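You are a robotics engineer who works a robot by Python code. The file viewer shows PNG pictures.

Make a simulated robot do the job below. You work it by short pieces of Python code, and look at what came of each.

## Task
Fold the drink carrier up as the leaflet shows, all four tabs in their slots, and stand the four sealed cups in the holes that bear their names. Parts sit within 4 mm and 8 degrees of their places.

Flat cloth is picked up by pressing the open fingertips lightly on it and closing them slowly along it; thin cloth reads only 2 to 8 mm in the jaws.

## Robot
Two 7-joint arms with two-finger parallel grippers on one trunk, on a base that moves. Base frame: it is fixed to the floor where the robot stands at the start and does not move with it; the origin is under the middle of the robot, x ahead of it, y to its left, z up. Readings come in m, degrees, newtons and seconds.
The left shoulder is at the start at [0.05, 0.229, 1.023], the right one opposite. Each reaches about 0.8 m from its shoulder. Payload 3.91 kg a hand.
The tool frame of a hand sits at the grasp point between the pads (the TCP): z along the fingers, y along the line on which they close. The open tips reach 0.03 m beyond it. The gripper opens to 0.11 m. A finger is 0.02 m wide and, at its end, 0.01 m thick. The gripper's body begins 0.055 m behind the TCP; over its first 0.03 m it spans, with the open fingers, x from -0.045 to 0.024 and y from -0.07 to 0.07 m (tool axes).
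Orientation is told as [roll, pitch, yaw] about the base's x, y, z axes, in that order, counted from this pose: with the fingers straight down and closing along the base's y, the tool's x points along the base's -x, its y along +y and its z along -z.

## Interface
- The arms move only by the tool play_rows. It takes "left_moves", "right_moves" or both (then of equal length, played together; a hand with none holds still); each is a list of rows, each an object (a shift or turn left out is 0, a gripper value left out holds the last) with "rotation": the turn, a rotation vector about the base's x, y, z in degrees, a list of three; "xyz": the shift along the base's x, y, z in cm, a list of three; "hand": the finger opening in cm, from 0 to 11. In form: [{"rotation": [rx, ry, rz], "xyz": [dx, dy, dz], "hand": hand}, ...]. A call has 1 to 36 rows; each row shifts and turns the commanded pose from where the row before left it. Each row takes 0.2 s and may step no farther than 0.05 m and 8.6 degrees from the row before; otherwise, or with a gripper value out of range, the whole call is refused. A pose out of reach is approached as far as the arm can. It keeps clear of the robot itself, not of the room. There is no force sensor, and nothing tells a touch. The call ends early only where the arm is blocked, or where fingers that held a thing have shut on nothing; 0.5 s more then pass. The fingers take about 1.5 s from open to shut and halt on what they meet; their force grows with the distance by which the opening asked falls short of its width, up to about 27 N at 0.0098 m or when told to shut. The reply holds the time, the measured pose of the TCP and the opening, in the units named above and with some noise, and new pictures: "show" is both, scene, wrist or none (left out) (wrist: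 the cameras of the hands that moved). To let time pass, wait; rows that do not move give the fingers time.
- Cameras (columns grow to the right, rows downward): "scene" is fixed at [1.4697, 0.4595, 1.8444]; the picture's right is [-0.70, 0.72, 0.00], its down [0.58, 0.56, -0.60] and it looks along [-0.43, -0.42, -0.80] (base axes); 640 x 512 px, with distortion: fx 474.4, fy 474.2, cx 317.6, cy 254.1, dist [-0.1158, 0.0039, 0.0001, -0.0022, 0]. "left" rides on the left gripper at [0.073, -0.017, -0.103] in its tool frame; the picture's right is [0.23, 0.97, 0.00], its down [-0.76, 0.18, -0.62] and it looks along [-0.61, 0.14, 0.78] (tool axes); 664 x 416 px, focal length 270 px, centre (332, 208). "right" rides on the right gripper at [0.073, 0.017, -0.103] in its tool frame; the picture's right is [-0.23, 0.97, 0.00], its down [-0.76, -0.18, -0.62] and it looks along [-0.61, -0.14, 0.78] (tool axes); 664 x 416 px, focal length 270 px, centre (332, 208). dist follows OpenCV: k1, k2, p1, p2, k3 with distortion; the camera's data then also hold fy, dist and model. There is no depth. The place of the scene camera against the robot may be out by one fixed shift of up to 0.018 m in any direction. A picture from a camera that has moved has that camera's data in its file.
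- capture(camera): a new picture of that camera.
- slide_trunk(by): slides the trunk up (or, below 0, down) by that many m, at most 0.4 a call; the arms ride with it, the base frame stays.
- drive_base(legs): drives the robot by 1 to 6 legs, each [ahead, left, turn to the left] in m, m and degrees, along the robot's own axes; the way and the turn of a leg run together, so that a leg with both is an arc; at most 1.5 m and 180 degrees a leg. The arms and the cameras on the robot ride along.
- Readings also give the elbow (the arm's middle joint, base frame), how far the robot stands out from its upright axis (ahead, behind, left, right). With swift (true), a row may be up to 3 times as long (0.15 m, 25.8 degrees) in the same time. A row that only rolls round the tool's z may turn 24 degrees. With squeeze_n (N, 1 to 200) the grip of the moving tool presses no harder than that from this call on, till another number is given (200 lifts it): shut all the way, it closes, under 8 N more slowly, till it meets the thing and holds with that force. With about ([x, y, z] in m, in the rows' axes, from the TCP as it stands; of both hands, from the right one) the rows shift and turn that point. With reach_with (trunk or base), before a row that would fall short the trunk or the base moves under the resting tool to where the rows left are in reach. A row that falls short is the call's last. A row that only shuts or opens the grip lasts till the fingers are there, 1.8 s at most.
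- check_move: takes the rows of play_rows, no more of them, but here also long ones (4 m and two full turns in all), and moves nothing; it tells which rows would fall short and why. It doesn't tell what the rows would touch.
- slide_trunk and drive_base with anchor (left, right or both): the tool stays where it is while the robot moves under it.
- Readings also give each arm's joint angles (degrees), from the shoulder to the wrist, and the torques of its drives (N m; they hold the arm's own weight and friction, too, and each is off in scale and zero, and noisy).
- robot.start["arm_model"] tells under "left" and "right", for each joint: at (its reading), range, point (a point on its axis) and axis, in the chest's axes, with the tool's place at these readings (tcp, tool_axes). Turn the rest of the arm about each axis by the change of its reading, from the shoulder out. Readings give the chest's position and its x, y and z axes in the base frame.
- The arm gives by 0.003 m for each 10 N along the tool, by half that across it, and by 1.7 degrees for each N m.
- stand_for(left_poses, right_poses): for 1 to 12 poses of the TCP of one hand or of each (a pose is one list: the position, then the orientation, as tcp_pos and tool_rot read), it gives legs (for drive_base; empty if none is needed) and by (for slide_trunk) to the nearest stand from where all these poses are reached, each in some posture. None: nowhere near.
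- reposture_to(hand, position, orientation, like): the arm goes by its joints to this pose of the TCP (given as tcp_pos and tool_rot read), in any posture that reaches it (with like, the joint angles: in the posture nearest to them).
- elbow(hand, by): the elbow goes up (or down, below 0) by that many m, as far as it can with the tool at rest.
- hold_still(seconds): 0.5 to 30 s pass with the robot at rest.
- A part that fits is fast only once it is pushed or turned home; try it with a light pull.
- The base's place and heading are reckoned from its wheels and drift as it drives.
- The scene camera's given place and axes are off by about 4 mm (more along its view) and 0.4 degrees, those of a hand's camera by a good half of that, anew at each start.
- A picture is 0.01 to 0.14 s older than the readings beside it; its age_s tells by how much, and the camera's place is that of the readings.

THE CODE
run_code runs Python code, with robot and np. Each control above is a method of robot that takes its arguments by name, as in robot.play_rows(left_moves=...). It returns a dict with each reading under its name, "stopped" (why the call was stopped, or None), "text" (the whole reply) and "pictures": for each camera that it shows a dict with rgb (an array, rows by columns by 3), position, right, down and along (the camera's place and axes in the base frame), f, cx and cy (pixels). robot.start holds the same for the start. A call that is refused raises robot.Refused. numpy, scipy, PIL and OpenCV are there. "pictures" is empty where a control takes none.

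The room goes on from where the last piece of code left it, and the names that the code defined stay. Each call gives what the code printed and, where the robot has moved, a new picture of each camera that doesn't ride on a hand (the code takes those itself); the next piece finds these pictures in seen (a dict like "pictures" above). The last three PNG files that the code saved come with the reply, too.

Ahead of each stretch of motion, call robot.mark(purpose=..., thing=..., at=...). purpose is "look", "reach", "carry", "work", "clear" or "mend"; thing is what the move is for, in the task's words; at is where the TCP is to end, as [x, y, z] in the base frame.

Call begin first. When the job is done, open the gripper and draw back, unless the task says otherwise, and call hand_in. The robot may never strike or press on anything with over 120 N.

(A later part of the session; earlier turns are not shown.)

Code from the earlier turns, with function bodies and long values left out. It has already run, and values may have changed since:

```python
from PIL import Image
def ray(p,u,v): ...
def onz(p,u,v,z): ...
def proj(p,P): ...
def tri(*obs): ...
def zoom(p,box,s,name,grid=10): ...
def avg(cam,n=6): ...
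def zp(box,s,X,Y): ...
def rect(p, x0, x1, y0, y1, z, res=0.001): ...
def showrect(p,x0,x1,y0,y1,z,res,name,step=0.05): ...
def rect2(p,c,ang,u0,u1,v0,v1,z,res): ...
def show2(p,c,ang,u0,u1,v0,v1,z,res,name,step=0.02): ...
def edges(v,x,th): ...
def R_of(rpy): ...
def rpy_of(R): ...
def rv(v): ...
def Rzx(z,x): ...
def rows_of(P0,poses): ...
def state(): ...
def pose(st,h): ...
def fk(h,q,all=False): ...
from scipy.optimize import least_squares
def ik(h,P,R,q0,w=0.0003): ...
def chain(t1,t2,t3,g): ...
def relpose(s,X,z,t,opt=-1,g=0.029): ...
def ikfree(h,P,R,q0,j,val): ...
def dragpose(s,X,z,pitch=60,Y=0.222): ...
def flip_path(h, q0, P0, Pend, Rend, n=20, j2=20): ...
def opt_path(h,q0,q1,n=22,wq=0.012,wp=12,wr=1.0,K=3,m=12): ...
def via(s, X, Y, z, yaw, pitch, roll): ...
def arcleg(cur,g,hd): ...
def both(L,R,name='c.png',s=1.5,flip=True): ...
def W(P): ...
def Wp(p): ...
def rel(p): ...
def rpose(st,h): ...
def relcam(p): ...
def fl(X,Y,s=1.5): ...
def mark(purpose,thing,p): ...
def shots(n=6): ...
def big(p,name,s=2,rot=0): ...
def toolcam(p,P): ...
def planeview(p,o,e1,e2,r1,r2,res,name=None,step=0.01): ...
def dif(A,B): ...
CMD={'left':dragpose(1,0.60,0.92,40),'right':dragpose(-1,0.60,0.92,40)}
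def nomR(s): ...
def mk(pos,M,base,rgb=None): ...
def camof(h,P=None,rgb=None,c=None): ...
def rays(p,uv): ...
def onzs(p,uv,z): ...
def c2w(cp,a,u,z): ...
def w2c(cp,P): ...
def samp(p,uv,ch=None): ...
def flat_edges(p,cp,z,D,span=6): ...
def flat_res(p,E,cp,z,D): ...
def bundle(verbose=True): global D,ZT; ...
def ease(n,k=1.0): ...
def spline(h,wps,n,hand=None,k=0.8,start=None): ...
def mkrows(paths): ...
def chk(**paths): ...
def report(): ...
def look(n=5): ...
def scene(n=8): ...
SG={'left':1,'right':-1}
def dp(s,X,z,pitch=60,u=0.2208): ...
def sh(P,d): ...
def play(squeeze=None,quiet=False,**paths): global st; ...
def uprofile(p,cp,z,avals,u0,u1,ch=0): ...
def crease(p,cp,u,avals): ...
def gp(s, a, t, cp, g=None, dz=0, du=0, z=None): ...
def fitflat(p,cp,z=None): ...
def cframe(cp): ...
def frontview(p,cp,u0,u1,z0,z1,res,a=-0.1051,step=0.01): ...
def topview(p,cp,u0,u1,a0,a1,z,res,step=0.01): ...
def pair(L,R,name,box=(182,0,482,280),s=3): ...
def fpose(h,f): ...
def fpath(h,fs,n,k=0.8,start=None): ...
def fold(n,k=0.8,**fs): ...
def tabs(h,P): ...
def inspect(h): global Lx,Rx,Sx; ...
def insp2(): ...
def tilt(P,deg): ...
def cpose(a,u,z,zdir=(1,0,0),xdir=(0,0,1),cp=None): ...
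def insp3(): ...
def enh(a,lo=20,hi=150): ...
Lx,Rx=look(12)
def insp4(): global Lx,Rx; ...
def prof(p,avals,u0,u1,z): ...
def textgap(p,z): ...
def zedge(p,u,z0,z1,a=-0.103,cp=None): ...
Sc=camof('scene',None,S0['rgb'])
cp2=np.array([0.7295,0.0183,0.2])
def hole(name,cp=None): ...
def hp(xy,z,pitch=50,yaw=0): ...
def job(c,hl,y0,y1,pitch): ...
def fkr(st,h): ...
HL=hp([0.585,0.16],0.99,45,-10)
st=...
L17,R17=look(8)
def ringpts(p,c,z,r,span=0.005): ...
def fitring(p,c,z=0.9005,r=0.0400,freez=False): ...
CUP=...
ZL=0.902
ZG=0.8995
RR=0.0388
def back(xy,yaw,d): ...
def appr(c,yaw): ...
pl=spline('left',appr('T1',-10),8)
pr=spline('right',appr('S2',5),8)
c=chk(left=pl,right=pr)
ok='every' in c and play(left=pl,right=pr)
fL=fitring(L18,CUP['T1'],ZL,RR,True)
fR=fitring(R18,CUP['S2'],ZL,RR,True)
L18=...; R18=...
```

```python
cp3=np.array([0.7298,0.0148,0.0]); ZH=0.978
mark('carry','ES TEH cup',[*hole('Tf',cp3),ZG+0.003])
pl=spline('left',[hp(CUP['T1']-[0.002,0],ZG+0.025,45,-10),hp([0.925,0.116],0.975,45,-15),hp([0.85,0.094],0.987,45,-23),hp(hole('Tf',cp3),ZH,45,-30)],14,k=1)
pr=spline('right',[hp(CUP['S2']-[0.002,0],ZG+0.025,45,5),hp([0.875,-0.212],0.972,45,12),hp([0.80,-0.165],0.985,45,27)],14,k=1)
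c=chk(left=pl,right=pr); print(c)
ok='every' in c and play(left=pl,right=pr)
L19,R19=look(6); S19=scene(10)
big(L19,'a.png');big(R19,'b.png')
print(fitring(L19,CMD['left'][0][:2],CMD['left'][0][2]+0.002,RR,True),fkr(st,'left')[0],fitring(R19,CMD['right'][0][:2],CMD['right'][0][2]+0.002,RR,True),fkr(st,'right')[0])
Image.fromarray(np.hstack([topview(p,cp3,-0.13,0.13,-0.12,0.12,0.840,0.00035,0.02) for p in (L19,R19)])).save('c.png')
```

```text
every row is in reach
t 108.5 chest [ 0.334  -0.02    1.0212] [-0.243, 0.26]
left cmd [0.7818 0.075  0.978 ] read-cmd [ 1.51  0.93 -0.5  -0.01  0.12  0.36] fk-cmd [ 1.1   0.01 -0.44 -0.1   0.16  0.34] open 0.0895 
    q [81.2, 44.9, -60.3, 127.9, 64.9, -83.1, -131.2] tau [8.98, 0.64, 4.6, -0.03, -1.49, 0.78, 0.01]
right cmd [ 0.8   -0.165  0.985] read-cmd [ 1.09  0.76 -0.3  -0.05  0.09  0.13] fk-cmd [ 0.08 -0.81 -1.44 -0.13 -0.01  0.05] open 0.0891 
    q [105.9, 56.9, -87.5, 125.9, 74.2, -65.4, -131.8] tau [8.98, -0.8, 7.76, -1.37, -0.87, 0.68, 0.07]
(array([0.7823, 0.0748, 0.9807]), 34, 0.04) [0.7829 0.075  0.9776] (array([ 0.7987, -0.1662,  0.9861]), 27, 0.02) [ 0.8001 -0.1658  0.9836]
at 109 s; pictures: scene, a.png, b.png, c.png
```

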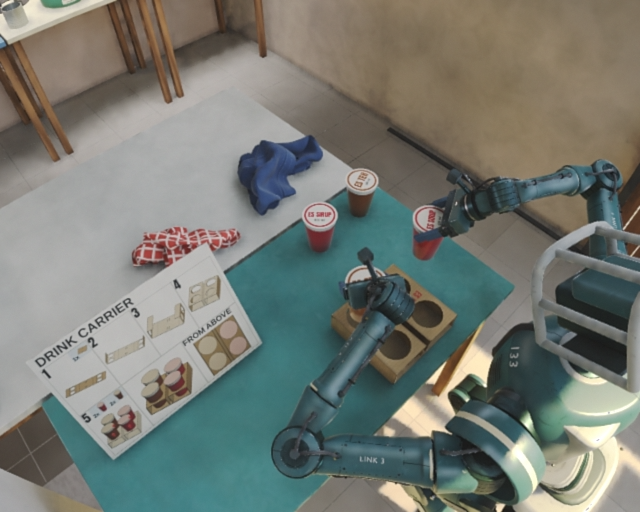

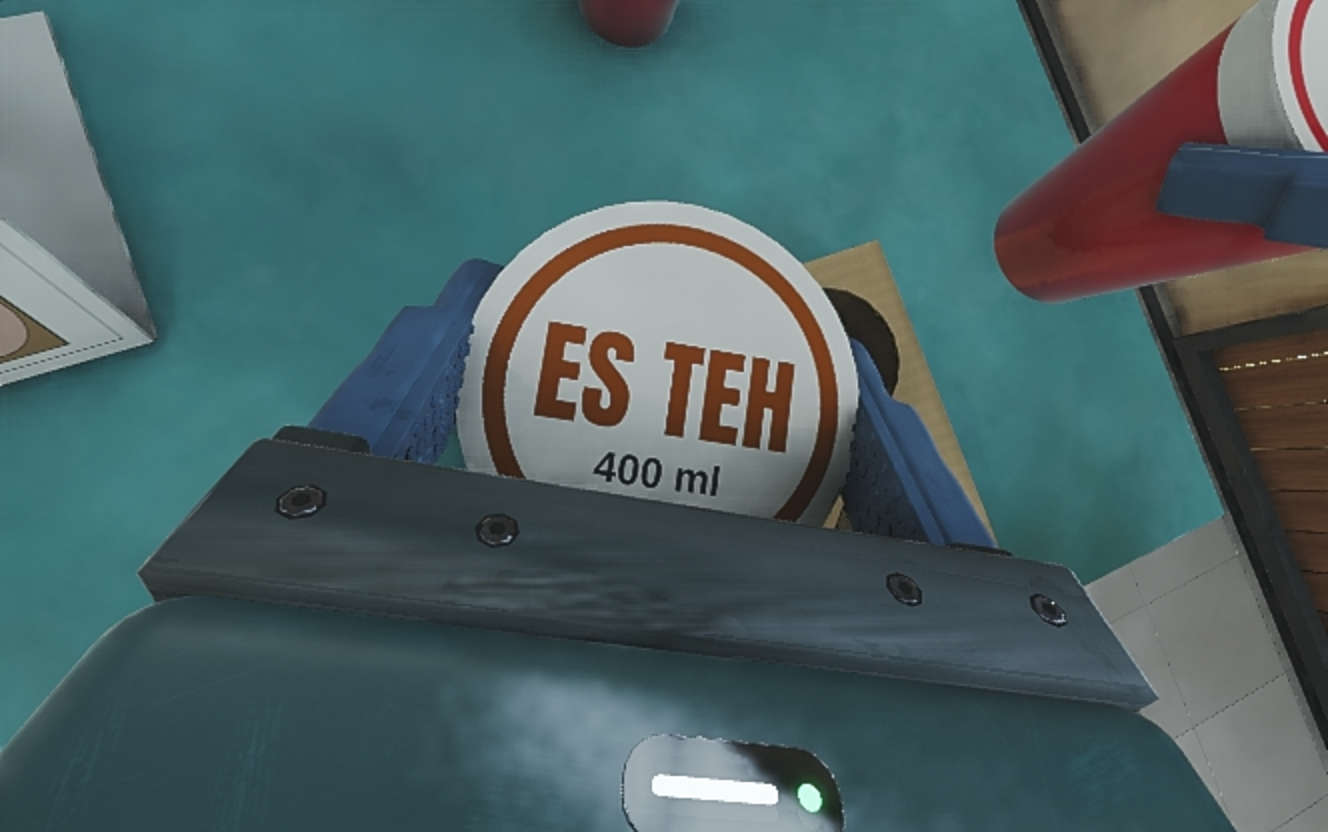

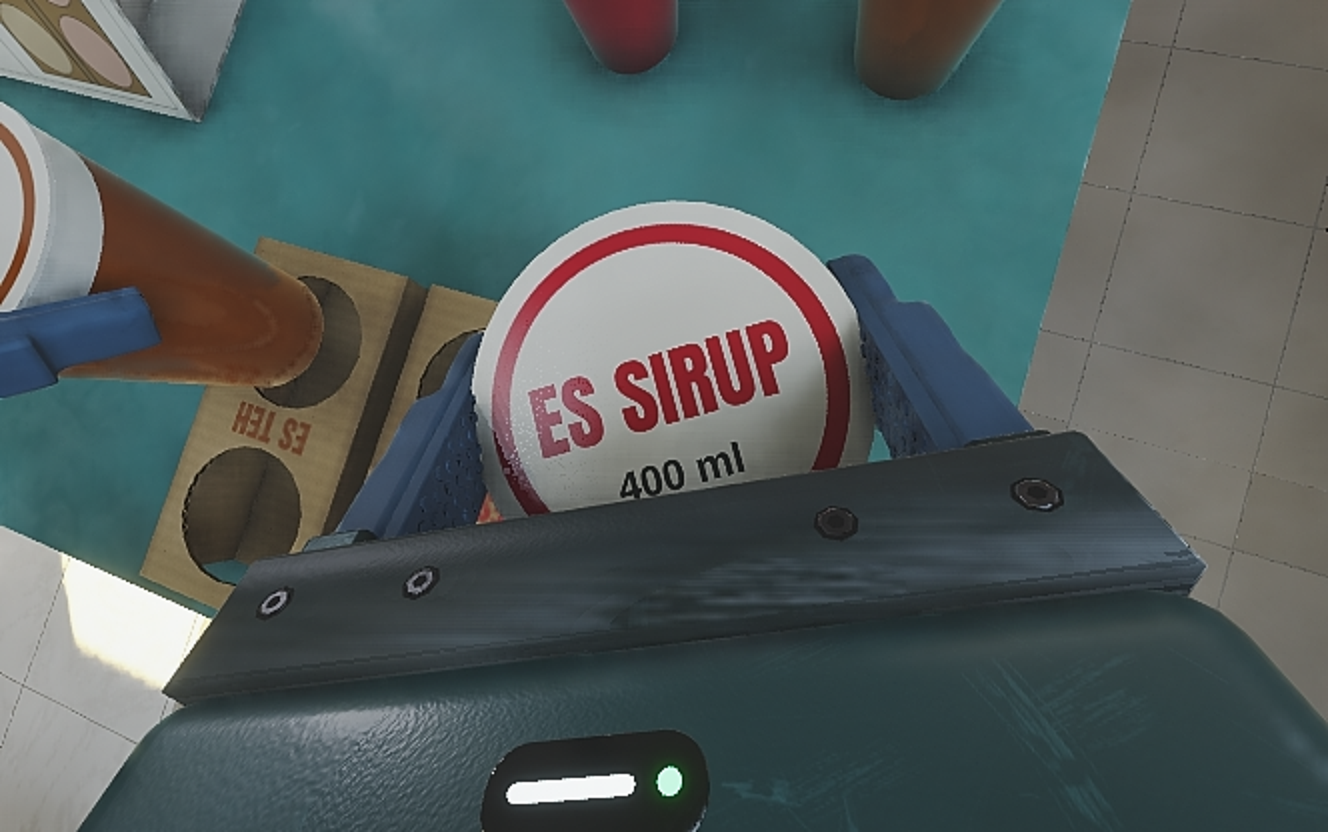

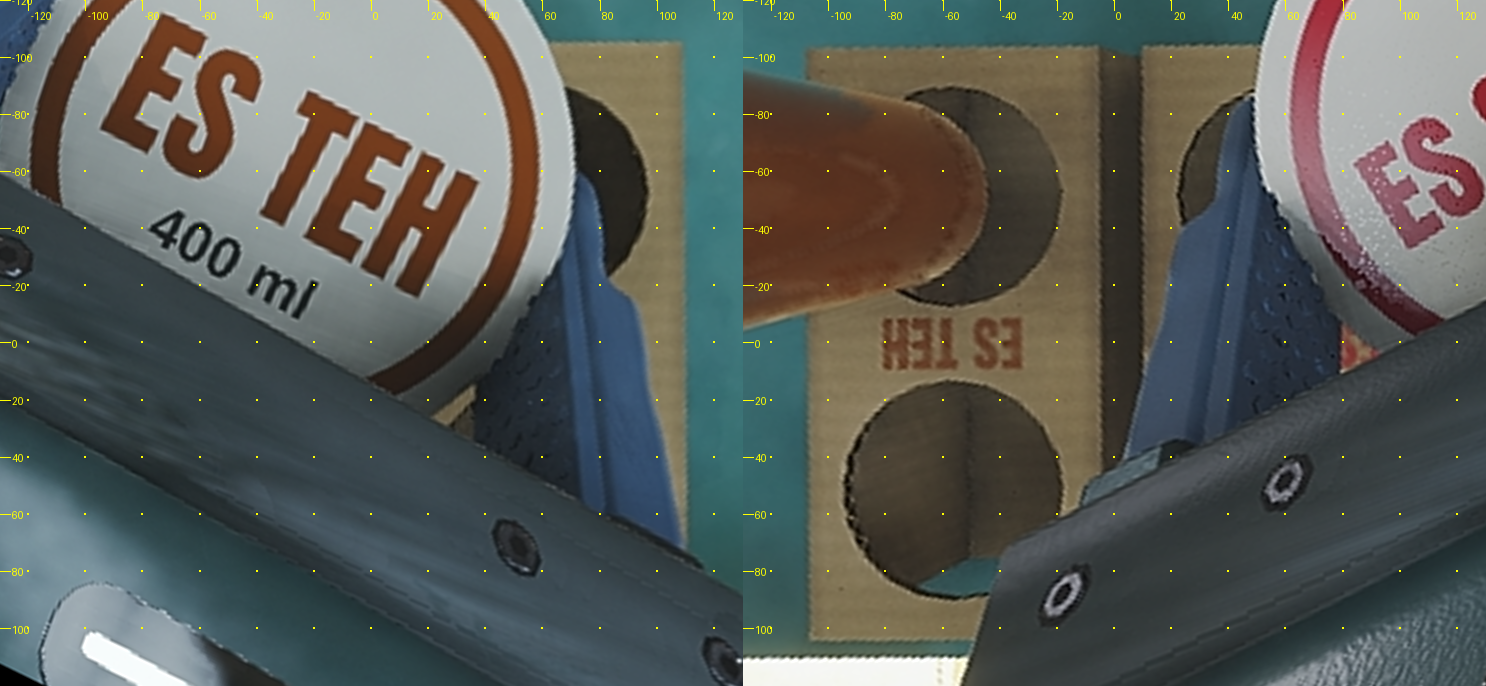

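```python
cp3=np.array([0.7302,0.0143,0.0])
xy=np.array([0.7818,0.0746])
play(left=spline('left',[hp(xy,0.8995,45,-30)],9,k=1))
L20,R20=look(6)
print(fitring(L20,xy,0.903,RR,True),fkr(st,'left')[0])
Image.fromarray(np.hstack([topview(p,cp3,-0.13,0.13,-0.12,0.12,0.8375,0.00035,0.02) for p in (L20,R20)])).save('c.png')
```

```text
t 110.6 chest [ 0.3338 -0.0201  1.0214] [-0.243, 0.26]
left cmd [0.7818 0.0746 0.8995] read-cmd [ 0.49 -0.03  2.5  -0.1  -0.17  0.13] fk-cmd [ 0.18 -0.83  1.56 -0.08 -0.03  0.17] open 0.0895 
    q [71.2, 47.4, -66.4, 131.0, 52.1, -75.8, -129.6] tau [7.29, 1.75, 3.27, 1.16, -0.1, 0.22, -0.09]
right cmd [ 0.8   -0.165  0.985] read-cmd [ 0.9   0.64 -0.2  -0.11  0.06  0.06] fk-cmd [-0.01 -0.86 -1.12 -0.12 -0.03  0.05] open 0.0891 
    q [105.9, 56.9, -87.5, 125.9, 74.2, -65.4, -131.8] tau [8.66, -1.05, 7.82, -1.33, -0.84, 0.78, 0.07]
(array([0.7815, 0.0735, 0.9041]), 33, 0.03) [0.782  0.0738 0.9011]
at 111 s; pictures: scene, c.png
```

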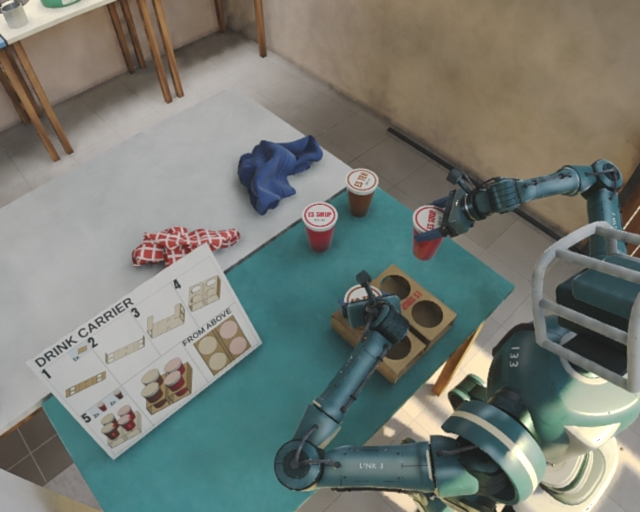

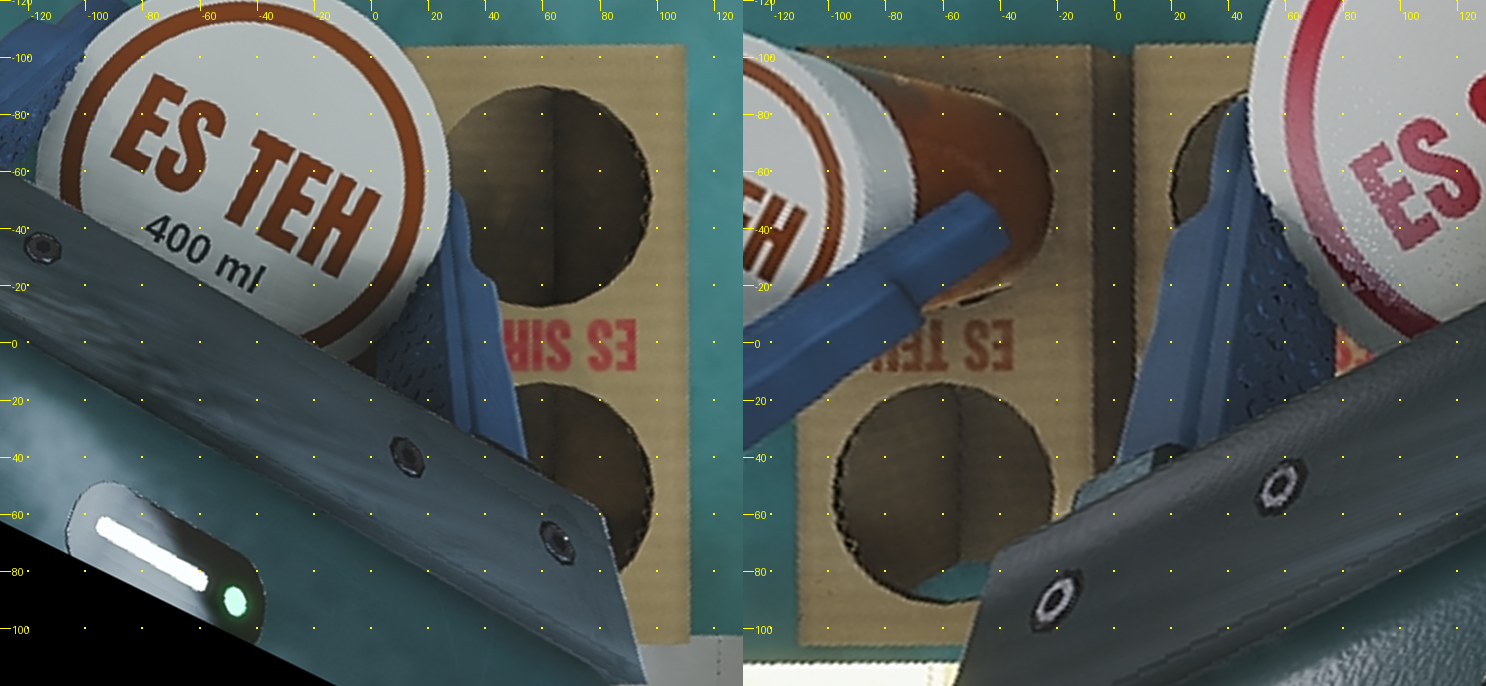

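```python
WL=hp([0.83,0.165],1.0,45,-30)
mark('clear','ES TEH cup',WL[0])
ok=play(left=[CMD['left']+(11.0,)],quiet=True)
pl=spline('left',[hp(back(xy,-30,0.008),0.94,45,-30),hp([0.785,0.10],0.98,45,-30),WL],9,k=0.9); pl+=[pl[-1][:2]]*4
pr=[CMD['right']]*5+spline('right',[hp(hole('Sf',cp3)+[0.001,0.0006],ZH,45,33)],8,k=1)
mark('carry','ES SIRUP cup',[*hole('Sf',cp3),0.9])
c=chk(left=pl,right=pr); print(c)
ok=ok and 'every' in c and play(left=pl,right=pr)
def hov(h):
    global Lx,Rx
    Lx,Rx=look(6); p=Lx if h=='left' else Rx
    print(fitring(p,CMD[h][0][:2],CMD[h][0][2]+0.002,RR,True),fkr(st,h)[0])
    Image.fromarray(np.hstack([topview(p,cp3,-0.13,0.13,-0.12,0.12,0.8375,0.00035,0.02) for p in (Lx,Rx)])).save('c.png')
hov('right'); print(hole('Sf',cp3),'T cup',fitring(Rx,xy,0.904,RR,True),fitring(Lx,xy,0.904,RR,True))
```

```text
every row is in reach
t 114.4 chest [ 0.3339 -0.0211  1.0232] [-0.243, 0.26]
left cmd [0.83  0.165 1.   ] read-cmd [ 0.8   0.24  0.7  -0.16 -0.14  0.06] fk-cmd [-0.53 -0.97  1.06  0.02 -0.06  0.17] open 0.1099 
    q [79.8, 56.8, -55.0, 118.1, 75.4, -76.5, -151.0] tau [7.91, 0.73, 3.89, 0.01, -0.5, 0.68, -0.05]
right cmd [ 0.7832 -0.0453  0.978 ] read-cmd [ 0.39 -0.66 -0.3  -0.11  0.05 -0.24] fk-cmd [ 0.09 -0.9   0.28 -0.09  0.13 -0.3 ] open 0.0891 
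    q [105.6, 35.9, -88.1, 122.5, 68.3, -67.7, -118.6] tau [9.65, -0.59, 7.86, -1.58, -1.01, 0.61, 0.08]
(array([ 0.7817, -0.0469,  0.9813]), 28, 0.05) [ 0.7833 -0.0462  0.9783]
[ 0.7822 -0.0459] T cup (array([0.782 , 0.0753, 0.9054]), 43, 0.05) (array([0.7821, 0.0729, 0.9056]), 19, 0.05)
at 114 s; pictures: scene, c.png
```

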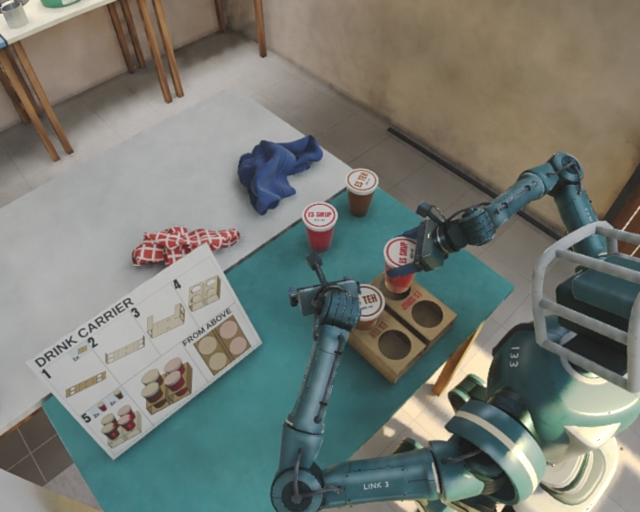

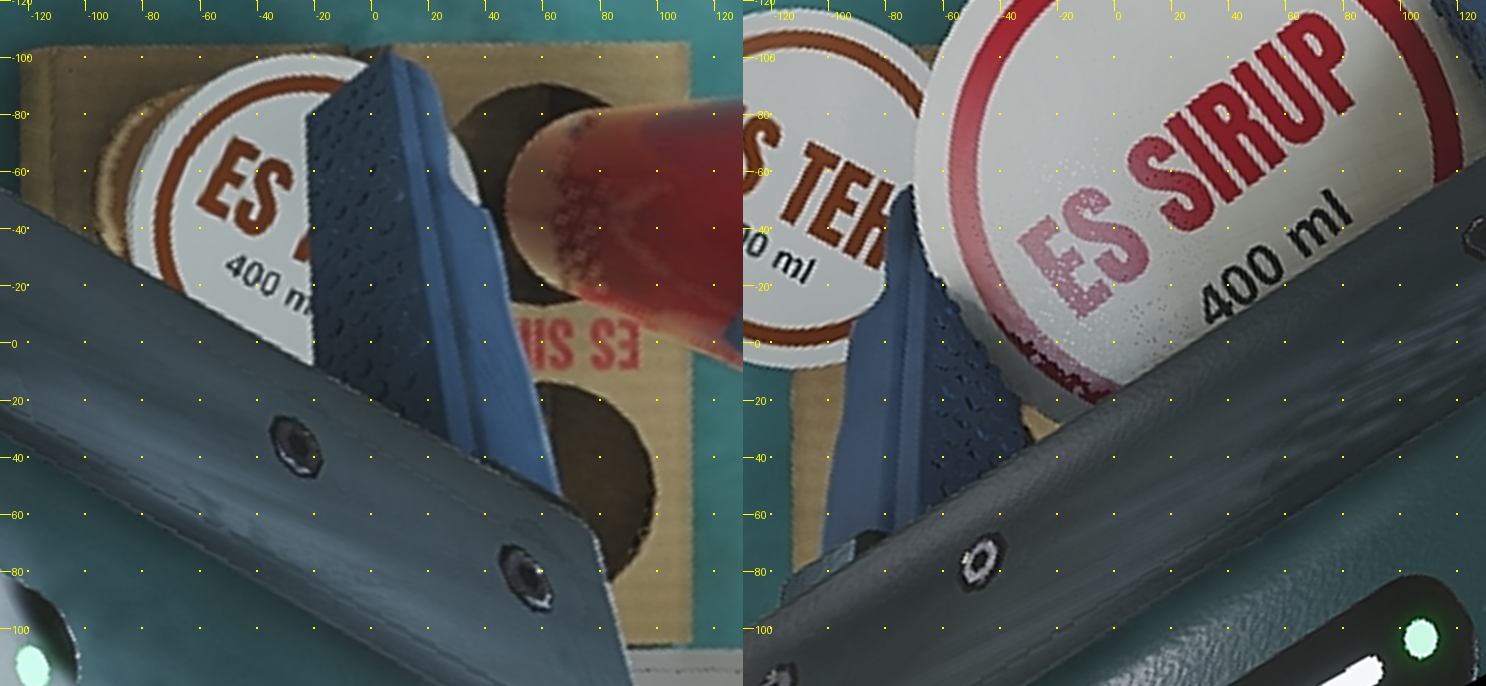

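```python
xy2=CMD['right'][0][:2]+[0.0008,0.0012]
play(right=spline('right',[hp(xy2,0.9005,45,33)],9,k=1))
hov('right'); print('T cup',fitring(Rx,xy,0.904,RR,True))
```

```text
t 116.5 chest [ 0.3349 -0.0202  1.0234] [-0.243, 0.26]
left cmd [0.83  0.165 1.   ] read-cmd [ 0.59  0.43  1.   -0.16 -0.14  0.06] fk-cmd [ 0.18 -0.2   1.02 -0.17 -0.06  0.27] open 0.1099 
    q [79.7, 56.9, -55.0, 118.1, 75.4, -76.3, -150.9] tau [7.81, 1.03, 3.86, 0.19, -0.57, 0.69, -0.05]
right cmd [ 0.784  -0.0441  0.9005] read-cmd [ 0.91 -0.38  2.5  -0.   -0.12 -0.24] fk-cmd [ 0.55  0.14  2.33  0.05 -0.09 -0.12] open 0.0891 
    q [97.7, 35.8, -95.2, 125.0, 53.8, -63.4, -112.7] tau [8.32, 0.53, 6.02, -0.29, -0.52, 0.15, 0.04]
(array([ 0.7831, -0.0446,  0.9057]), 28, 0.03) [ 0.7845 -0.044   0.9028]
T cup (array([0.7825, 0.0759, 0.9055]), 60, 0.05)
at 117 s; pictures: scene, c.png
```

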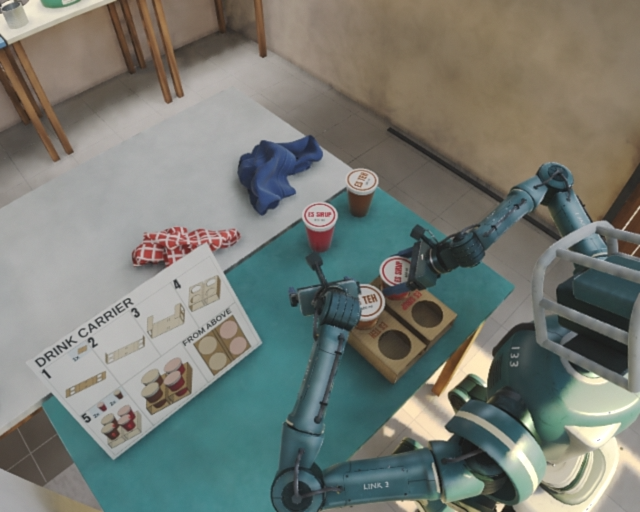

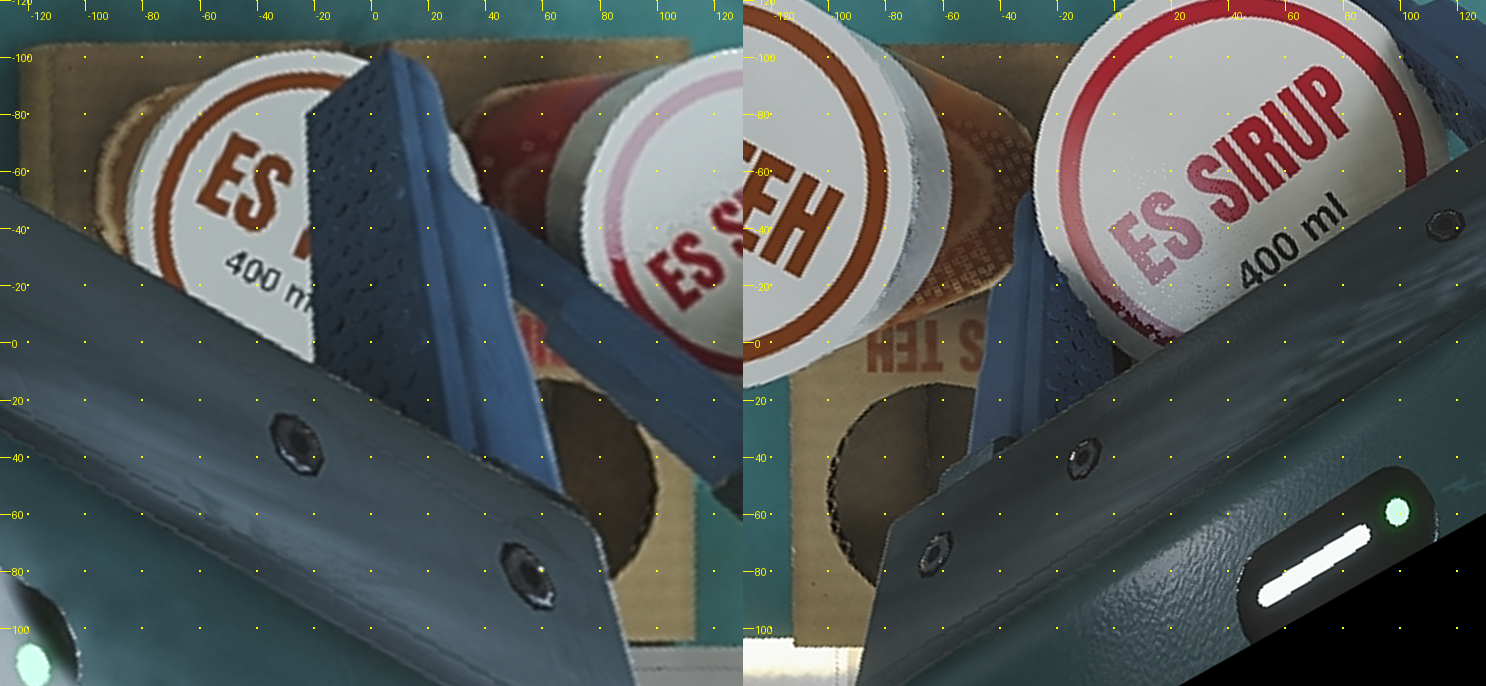

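```python
PR=52
aL=[hp([0.92,0.09],0.995,45,-28),hp(back(CUP['S1'],-25,0.045),0.965,45,-25),hp(back(CUP['S1'],-25,0.02),ZG+0.035,45,-25),hp(CUP['S1'],ZG,45,-25)]
aR=[hp(back(xy2,33,0.012),0.935,45,33),hp([0.785,-0.065],0.975,46,29),hp([0.90,-0.17],0.99,49,15),hp(back(CUP['T2'],5,0.045),0.965,PR,5),hp(back(CUP['T2'],5,0.02),ZG+0.035,PR,5),hp(CUP['T2'],ZG,PR,5)]
cL=[hp(CUP['S1']-[0.003,0],ZG+0.03,45,-25),hp([0.985,-0.02],1.01,45,-26),hp([0.88,-0.025],1.05,45,-27),hp([0.72,-0.042],1.052,45,-30),hp(hole('Sn',cp3),1.02,45,-30),hp(hole('Sn',cp3),ZH,45,-30)]
WR=hp([0.80,-0.27],1.03,PR,15)
print(chk(left=aL+[aL[-1]]*2+cL+[hp(hole('Sn',cp3),0.9,45,-30),hp(hole('Sn',cp3),0.98,45,-30),hp([0.70,0.30],1.02,45,-20)]+[hp([0.70,0.30],1.02,45,-20)]*4,
          right=aR+[hp(CUP['T2'],0.93,PR,5)]+[WR]*8+[hp([0.70,-0.12],1.052,PR,20),hp(hole('Tn',cp3),1.05,PR,22),hp(hole('Tn',cp3),0.9,PR,22),hp(hole('Tn',cp3),1.0,PR,22)]))
mark('clear','ES SIRUP cup',aR[1][0])
ok=play(right=[CMD['right']+(10.3,)],quiet=True)
pr=spline('right',aR[:4],13,k=0.8); pr[4]=pr[4][:2]+(11.0,)
pl=[CMD['left']]*4+spline('left',aL[:2],9,k=0.9)
mark('reach','ES SIRUP cup and ES TEH cup',[*CUP['T2'],ZG])
c=chk(left=pl,right=pr); print(c)
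ok=ok and 'every' in c and play(left=pl,right=pr)
Lx,Rx=look(4)
fL=fitring(Lx,CUP['S1'],ZL,RR,True); fR=fitring(Rx,CUP['T2'],ZL,RR,True); print(fL,fR)
both(Lx,Rx,s=1.2,flip=False)
```

```text
left hand would fall short: row 15 (row 15: joint 4 at its end (1 is at the shoulder); short by 0.243 m and 7.0 degrees; another posture of the arm reaches the last pose; with reach_with the robot looks for a place from which the rows are in reach)
every row is in reach
t 120.2 chest [ 0.3349 -0.0203  1.0236] [-0.243, 0.26]
left cmd [ 1.0064 -0.0111  0.965 ] read-cmd [ 1.03 -0.02 -0.3   0.09 -0.15 -0.33] fk-cmd [ 1.29 -0.98 -0.05  0.13 -0.27 -0.22] open 0.1099 
    q [85.8, 12.4, -67.1, 66.5, 57.1, -67.5, -153.3] tau [12.18, 0.32, 3.56, 3.03, -0.6, 0.72, 0.02]
right cmd [ 1.0187 -0.2094  0.965 ] read-cmd [-0.46 -0.39  0.1  -0.02  0.2   0.53] fk-cmd [-0.06 -0.31  0.04  0.05  0.23  0.37] open 0.1102 
    q [101.0, 30.2, -91.8, 68.2, 76.1, -65.5, -143.7] tau [12.58, -0.19, 6.23, -0.65, -0.39, 0.53, 0.04]
(array([ 1.0475, -0.0311,  0.9026]), 60, 0.04) (array([ 1.0639, -0.205 ,  0.9024]), 60, 0.04)
at 120 s; pictures: scene, c.png
```

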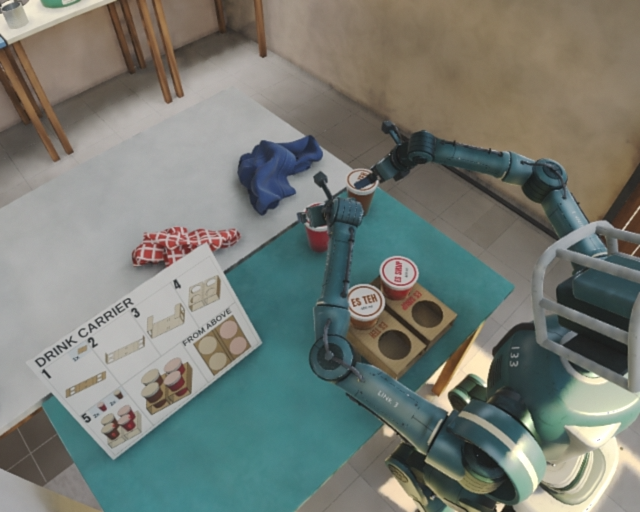

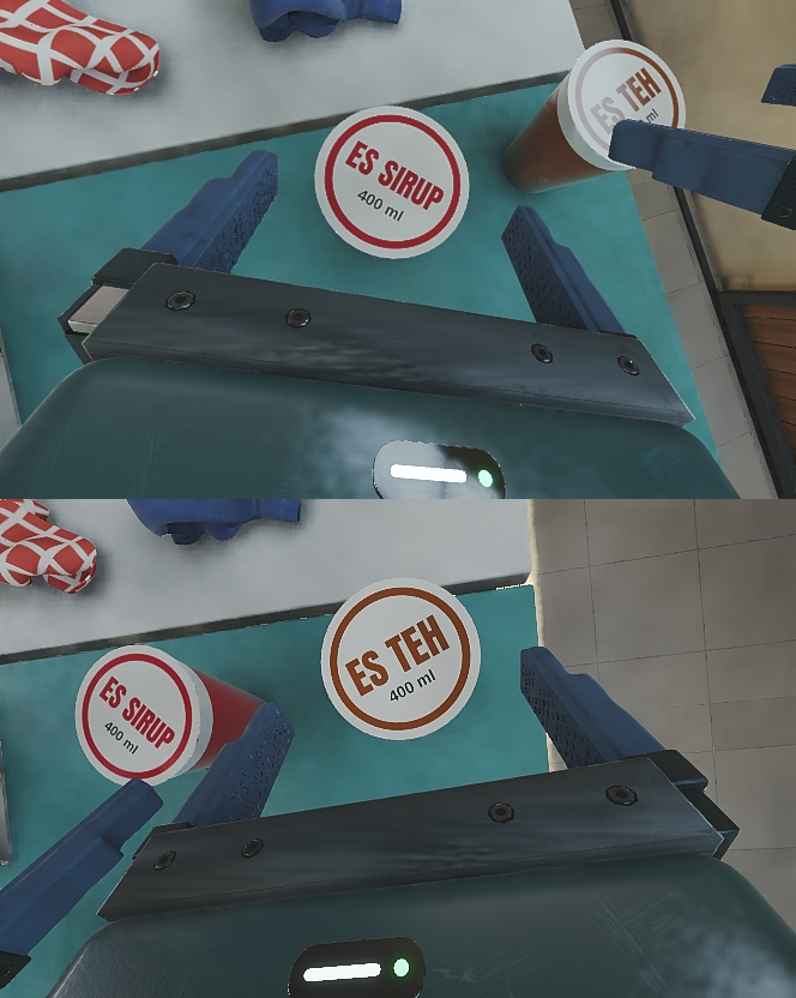

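```python
print(rel(st['left_elbow']),rel(st['right_elbow']))
CUP['S1']=np.array([1.0468,-0.0306]); CUP['T2']=np.array([1.0635,-0.205])
pl=spline('left',[hp(back(CUP['S1'],-25,0.02),ZG+0.032,45,-25),hp(CUP['S1'],ZG,45,-25)],7)
pr=spline('right',[hp(back(CUP['T2'],5,0.02),ZG+0.032,PR,5),hp(CUP['T2'],ZG,PR,5)],7)
c=chk(left=pl,right=pr); print(c)
ok='every' in c and play(left=pl,right=pr)
Lx,Rx=look(4)
fL=fitring(Lx,CUP['S1'],ZL,RR,True); fR=fitring(Rx,CUP['T2'],ZL,RR,True); print(fL,fkr(st,'left')[0],fR,fkr(st,'right')[0])
if ok and fL and fR and np.linalg.norm(fL[0]-fkr(st,'left')[0])<0.006 and np.linalg.norm(fR[0]-fkr(st,'right')[0])<0.006:
    play(squeeze=15,**{h:[CMD[h]+(0.0,)] for h in SG})
    Lx,Rx=look(4); print(fitring(Lx,CUP['S1'],ZL,RR,True),fkr(st,'left')[0],fitring(Rx,CUP['T2'],ZL,RR,True),fkr(st,'right')[0])
both(Lx,Rx,s=1.0,flip=False)
```

```text
[0.6886 0.2555 1.0089] [ 0.6574 -0.3883  1.0756]
every row is in reach
t 122.0 chest [ 0.335  -0.0202  1.0236] [-0.243, 0.26]
left cmd [ 1.0468 -0.0306  0.8995] read-cmd [ 1.77 -0.34 -1.2   0.11 -0.27 -0.06] fk-cmd [ 1.28 -0.24 -0.31  0.04 -0.28 -0.17] open 0.1099 
    q [81.9, 4.1, -68.6, 49.4, 55.7, -57.0, -160.1] tau [12.82, -1.13, 2.99, 3.79, -0.36, 0.77, -0.05]
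right cmd [ 1.0635 -0.205   0.8995] read-cmd [-0.34  0.81 -0.6  -0.02  0.2   0.03] fk-cmd [ 0.26  0.98 -0.84 -0.01  0.22 -0.07] open 0.1102 
    q [93.3, 21.9, -91.7, 52.2, 74.7, -57.8, -149.7] tau [13.12, -0.35, 5.45, -0.17, -0.3, 0.56, 0.07]
(array([ 1.0478, -0.0305,  0.902 ]), 37, 0.03) [ 1.0481 -0.0308  0.8992] (array([ 1.0641, -0.2043,  0.9018]), 30, 0.03) [ 1.0638 -0.204   0.8987]
t 123.7 chest [ 0.335  -0.0202  1.0236] [-0.243, 0.26]
left cmd [ 1.0468 -0.0306  0.8995] read-cmd [ 1.29 -0.67 -0.9   0.02 -0.12 -0.2 ] fk-cmd [ 0.72 -0.43  0.01 -0.02 -0.14 -0.13] open 0.0895 
    q [81.9, 4.1, -68.5, 49.5, 55.7, -57.2, -160.0] tau [12.8, -1.43, 3.13, 4.29, -0.06, 0.75, 0.05]
right cmd [ 1.0635 -0.205   0.8995] read-cmd [-0.34  0.81 -0.5  -0.02  0.2   0.03] fk-cmd [ 0.35 -0.13 -0.82 -0.01  0.22 -0.16] open 0.0896 
    q [93.3, 22.0, -91.7, 52.2, 74.7, -57.8, -149.7] tau [13.07, -0.18, 5.41, -0.33, -0.25, 0.51, 0.04]
(array([ 1.0469, -0.0312,  0.9022]), 32, 0.03) [ 1.0475 -0.031   0.8995] (array([ 1.0641, -0.2048,  0.9016]), 30, 0.05) [ 1.0639 -0.2051  0.8987]
at 124 s; pictures: scene, c.png
```

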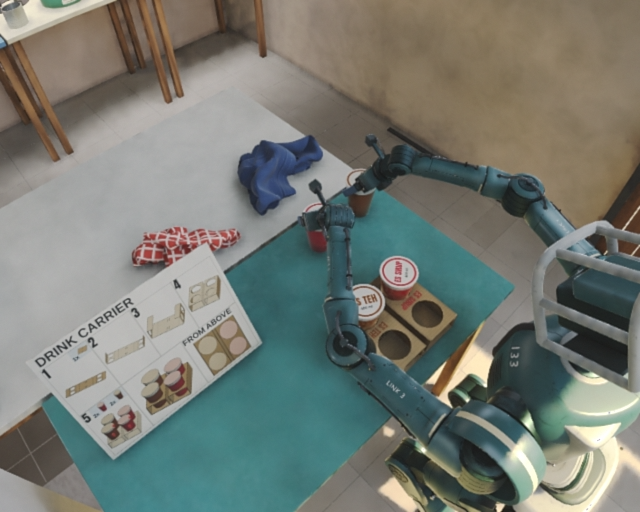

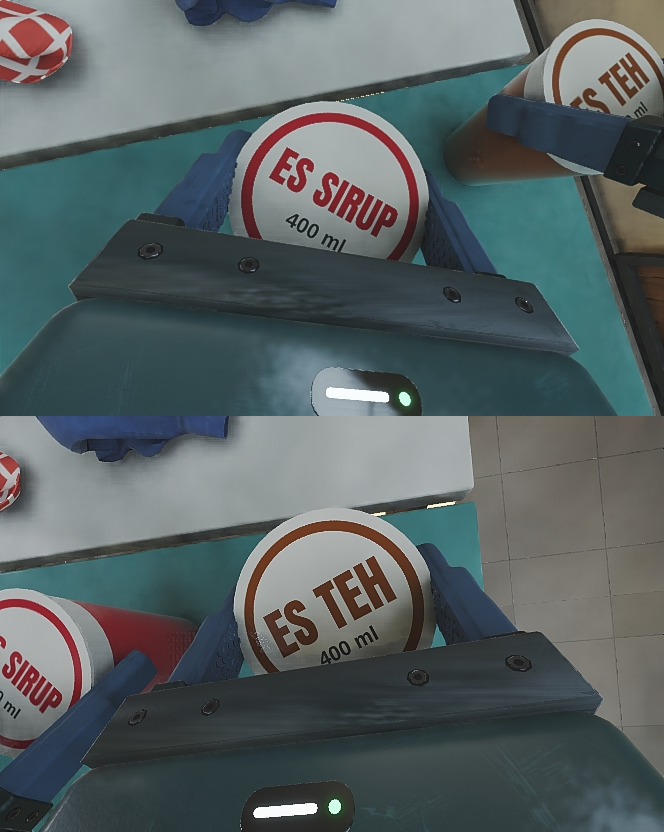

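```python
def clearance(path,others):
    m=9
    for p in path:
        for o in others:
            d=np.linalg.norm(p[0][:2]-o); zb=p[0][2]-0.121
            r=0.030+0.0145*np.clip((0.9057-zb)/0.121,0,1)
            m=min(m,max(zb-0.9057,d-0.0465-r))
    return round(m,4)
xy3=hole('Sn',cp3)+[0.0003,0]
cL=[hp(CUP['S1']-[0.003,0],ZG+0.025,45,-25),hp([0.985,-0.025],1.01,45,-26),hp([0.88,-0.03],1.05,45,-27),hp([0.715,-0.043],1.052,45,-30),hp(xy3,1.015,45,-30),hp(xy3,ZH,45,-30)]
WR=hp([0.735,-0.225],1.035,PR,18)
pl=spline('left',cL,24,k=0.9); pr=spline('right',[hp(CUP['T2']-[0.003,0],ZG+0.025,PR,5),hp([0.99,-0.225],0.985,PR,8),WR],24,k=0.9)
c=chk(left=pl,right=pr); cl=clearance(pl,[hole('Sf',cp3),hole('Tf',cp3)]); print(c,cl)
mark('carry','ES SIRUP cup',[*xy3,0.9])
ok='every' in c and cl>0.012 and play(left=pl,right=pr)
hov('left'); print(hole('Sn',cp3),[fitring(Lx,hole(k,cp3),0.905,RR,True) for k in ('Sf','Tf')])
```

```text
every row is in reach 0.0193
t 129.0 chest [ 0.3353 -0.0203  1.0237] [-0.243, 0.26]
left cmd [ 0.6785 -0.0459  0.978 ] read-cmd [ 0.54 -0.53 -1.7  -0.07  0.16  0.09] fk-cmd [ 0.42 -0.4  -0.36 -0.13  0.07  0.01] open 0.0894 
    q [93.0, 18.6, -71.4, 134.6, 60.6, -96.9, -99.5] tau [9.13, -0.73, 4.41, -1.73, -1.73, 0.29, -0.11]
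right cmd [ 0.735 -0.225  1.035] read-cmd [ 1.13 -0.22 -0.8   0.06 -0.19  0.13] fk-cmd [ 0.87 -0.38 -0.11  0.08 -0.17  0.13] open 0.0896 
    q [116.8, 65.8, -82.2, 131.1, 90.8, -81.6, -129.8] tau [7.04, -2.77, 6.42, -2.58, -0.82, 0.64, 0.06]
(array([ 0.6783, -0.0465,  0.9805]), 34, 0.03) [ 0.6789 -0.0463  0.9776]
[ 0.6782 -0.0459] [(array([ 0.7836, -0.0471,  0.9052]), 51, 0.2), (array([0.7832, 0.0734, 0.9052]), 60, 0.03)]
at 129 s; pictures: scene, c.png
```

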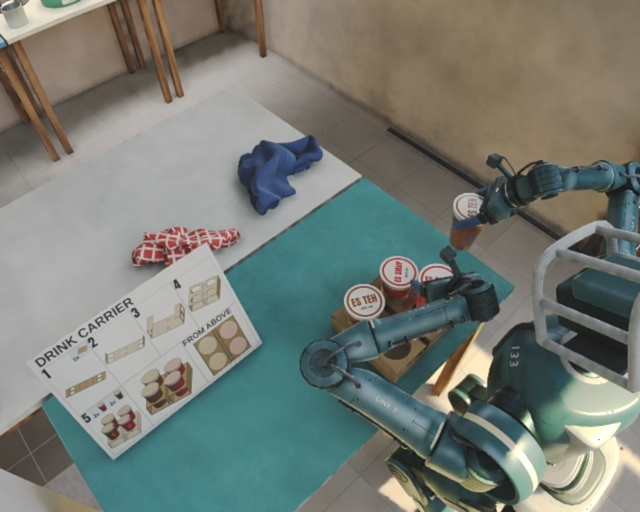

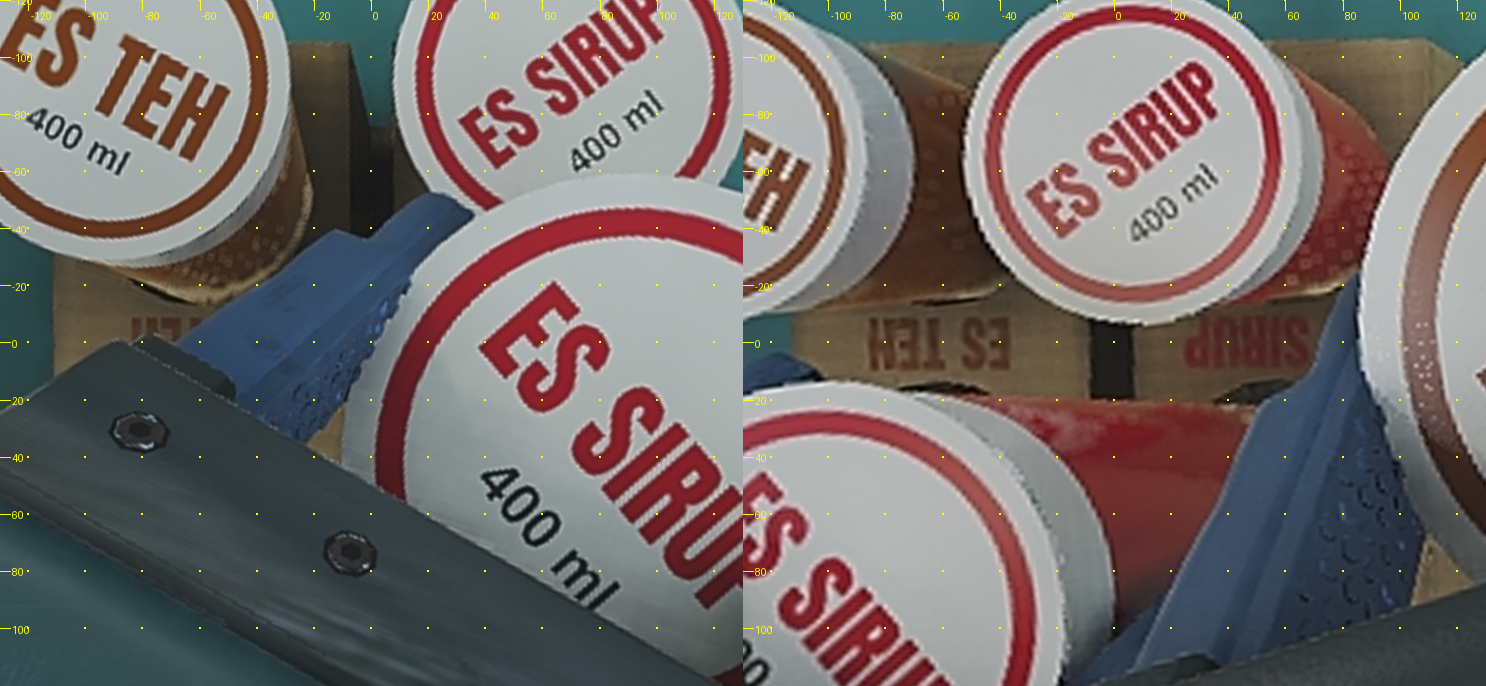

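```python
print(rel(st['left_elbow']))
xy3=CMD['left'][0][:2]+[0.0012,0.0003]
pl=spline('left',[hp(xy3,0.9005,45,-30)],9,k=1)
c=chk(left=pl); print(c)
if 'every' in c: play(left=pl)
hov('left'); print([fitring(Lx,hole(k,cp3),0.905,RR,True) for k in ('Sf','Tf')])
```

```text
[0.6812 0.2874 1.0468]
every row is in reach
t 131.1 chest [ 0.3351 -0.0203  1.0238] [-0.243, 0.26]
left cmd [ 0.6797 -0.0456  0.9005] read-cmd [ 0.99  0.16  2.4  -0.12  0.07  0.19] fk-cmd [ 1.61 -0.42  2.18 -0.12 -0.11  0.22] open 0.0894 
    q [85.4, 20.2, -83.4, 137.3, 45.6, -92.6, -96.6] tau [7.3, -0.58, 3.16, 1.01, -1.16, -0.05, 0.09]
right cmd [ 0.735 -0.225  1.035] read-cmd [-1.12  0.45 -1.2   0.06 -0.19  0.13] fk-cmd [-0.1  -0.41 -0.44  0.08 -0.18  0.13] open 0.0896 
    q [116.8, 65.9, -82.2, 131.3, 90.8, -81.6, -129.7] tau [6.89, -2.45, 6.46, -2.35, -0.81, 0.64, 0.07]
(array([ 0.6807, -0.0462,  0.9054]), 32, 0.03) [ 0.6813 -0.046   0.9027]
[(array([ 0.7842, -0.0462,  0.9056]), 29, 0.02), (array([0.7832, 0.0742, 0.906 ]), 17, 0.01)]
at 131 s; pictures: scene, c.png
```

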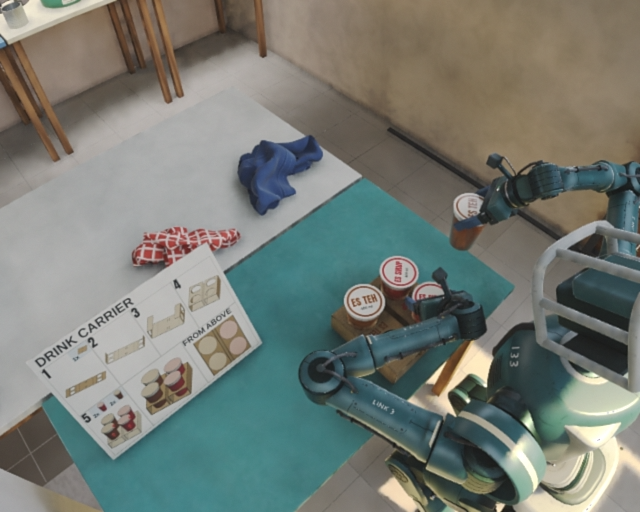

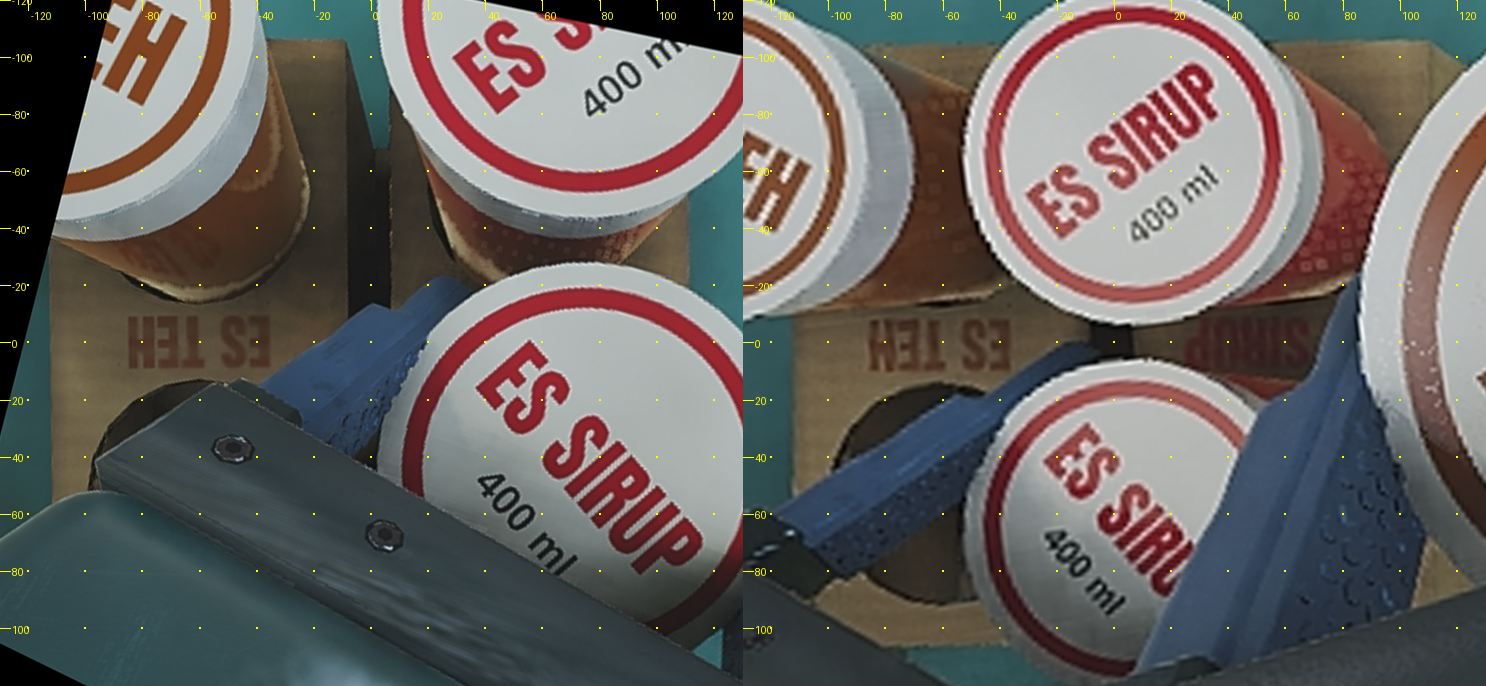

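```python
xy4=hole('Tn',cp3)+[0.0006,0.0012]
WL=hp([0.765,0.265],1.02,48,-22)
pl=spline('left',[hp(back(xy3,-30,0.006),0.935,45,-30),hp([0.69,-0.025],0.98,45,-30),hp([0.755,0.11],1.015,46,-26),WL],15,k=0.9); pl+=[pl[-1][:2]]*8
pr=[CMD['right']]*7+spline('right',[hp([0.705,-0.13],1.051,PR,20),hp([0.683,0.035],1.051,PR,22),hp(xy4,1.015,PR,22),hp(xy4,ZH,PR,22)],16,k=0.9)
c=chk(left=pl,right=pr); cl=clearance(pr,[hole(k,cp3) for k in ('Sf','Tf','Sn')]); print(c,cl,min(np.linalg.norm(a[0]-b[0]) for a,b in zip(pl,pr)))
if 'every' in c and cl>0.012:
    mark('clear','ES SIRUP cup',WL[0])
    ok=play(left=[CMD['left']+(10.3,)],quiet=True)
    mark('carry','ES TEH cup',[*xy4,0.9])
    ok=ok and play(left=pl,right=pr)
    hov('right'); print(hole('Tn',cp3),[fitring(Rx,hole(k,cp3),0.905,RR,True) for k in ('Sf','Tf','Sn')])
```

```text
every row is in reach 0.0211 0.20813832343682676
t 136.6 chest [ 0.3352 -0.0202  1.023 ] [-0.243, 0.26]
left cmd [0.765 0.265 1.02 ] read-cmd [ 1.38  0.36  0.7   0.03 -0.12 -0.2 ] fk-cmd [ 0.61 -0.52 -0.23  0.13 -0.05 -0.27] open 0.1036 
    q [83.9, 78.5, -53.2, 125.5, 88.9, -77.8, -153.9] tau [5.39, 1.2, 3.57, -1.24, -0.45, 0.66, -0.05]
right cmd [0.6788 0.0757 0.978 ] read-cmd [ 0.55 -0.01 -1.8  -0.15 -0.06  0.01] fk-cmd [ 1.48 -0.72 -0.27 -0.08 -0.05 -0.05] open 0.0896 
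    q [120.0, 4.2, -90.6, 116.7, 79.1, -79.5, -84.9] tau [8.48, 2.84, 6.99, -2.39, -1.02, 0.0, 0.06]
(array([0.6803, 0.0753, 0.9814]), 21, 0.04) [0.6803 0.075  0.9777]
[0.6782 0.0745] [(array([ 0.7837, -0.0462,  0.9045]), 60, 0.02), (array([0.7834, 0.0743, 0.9044]), 39, 0.12), (array([ 0.6802, -0.0462,  0.9042]), 22, 0.03)]
at 137 s; pictures: scene, c.png
```

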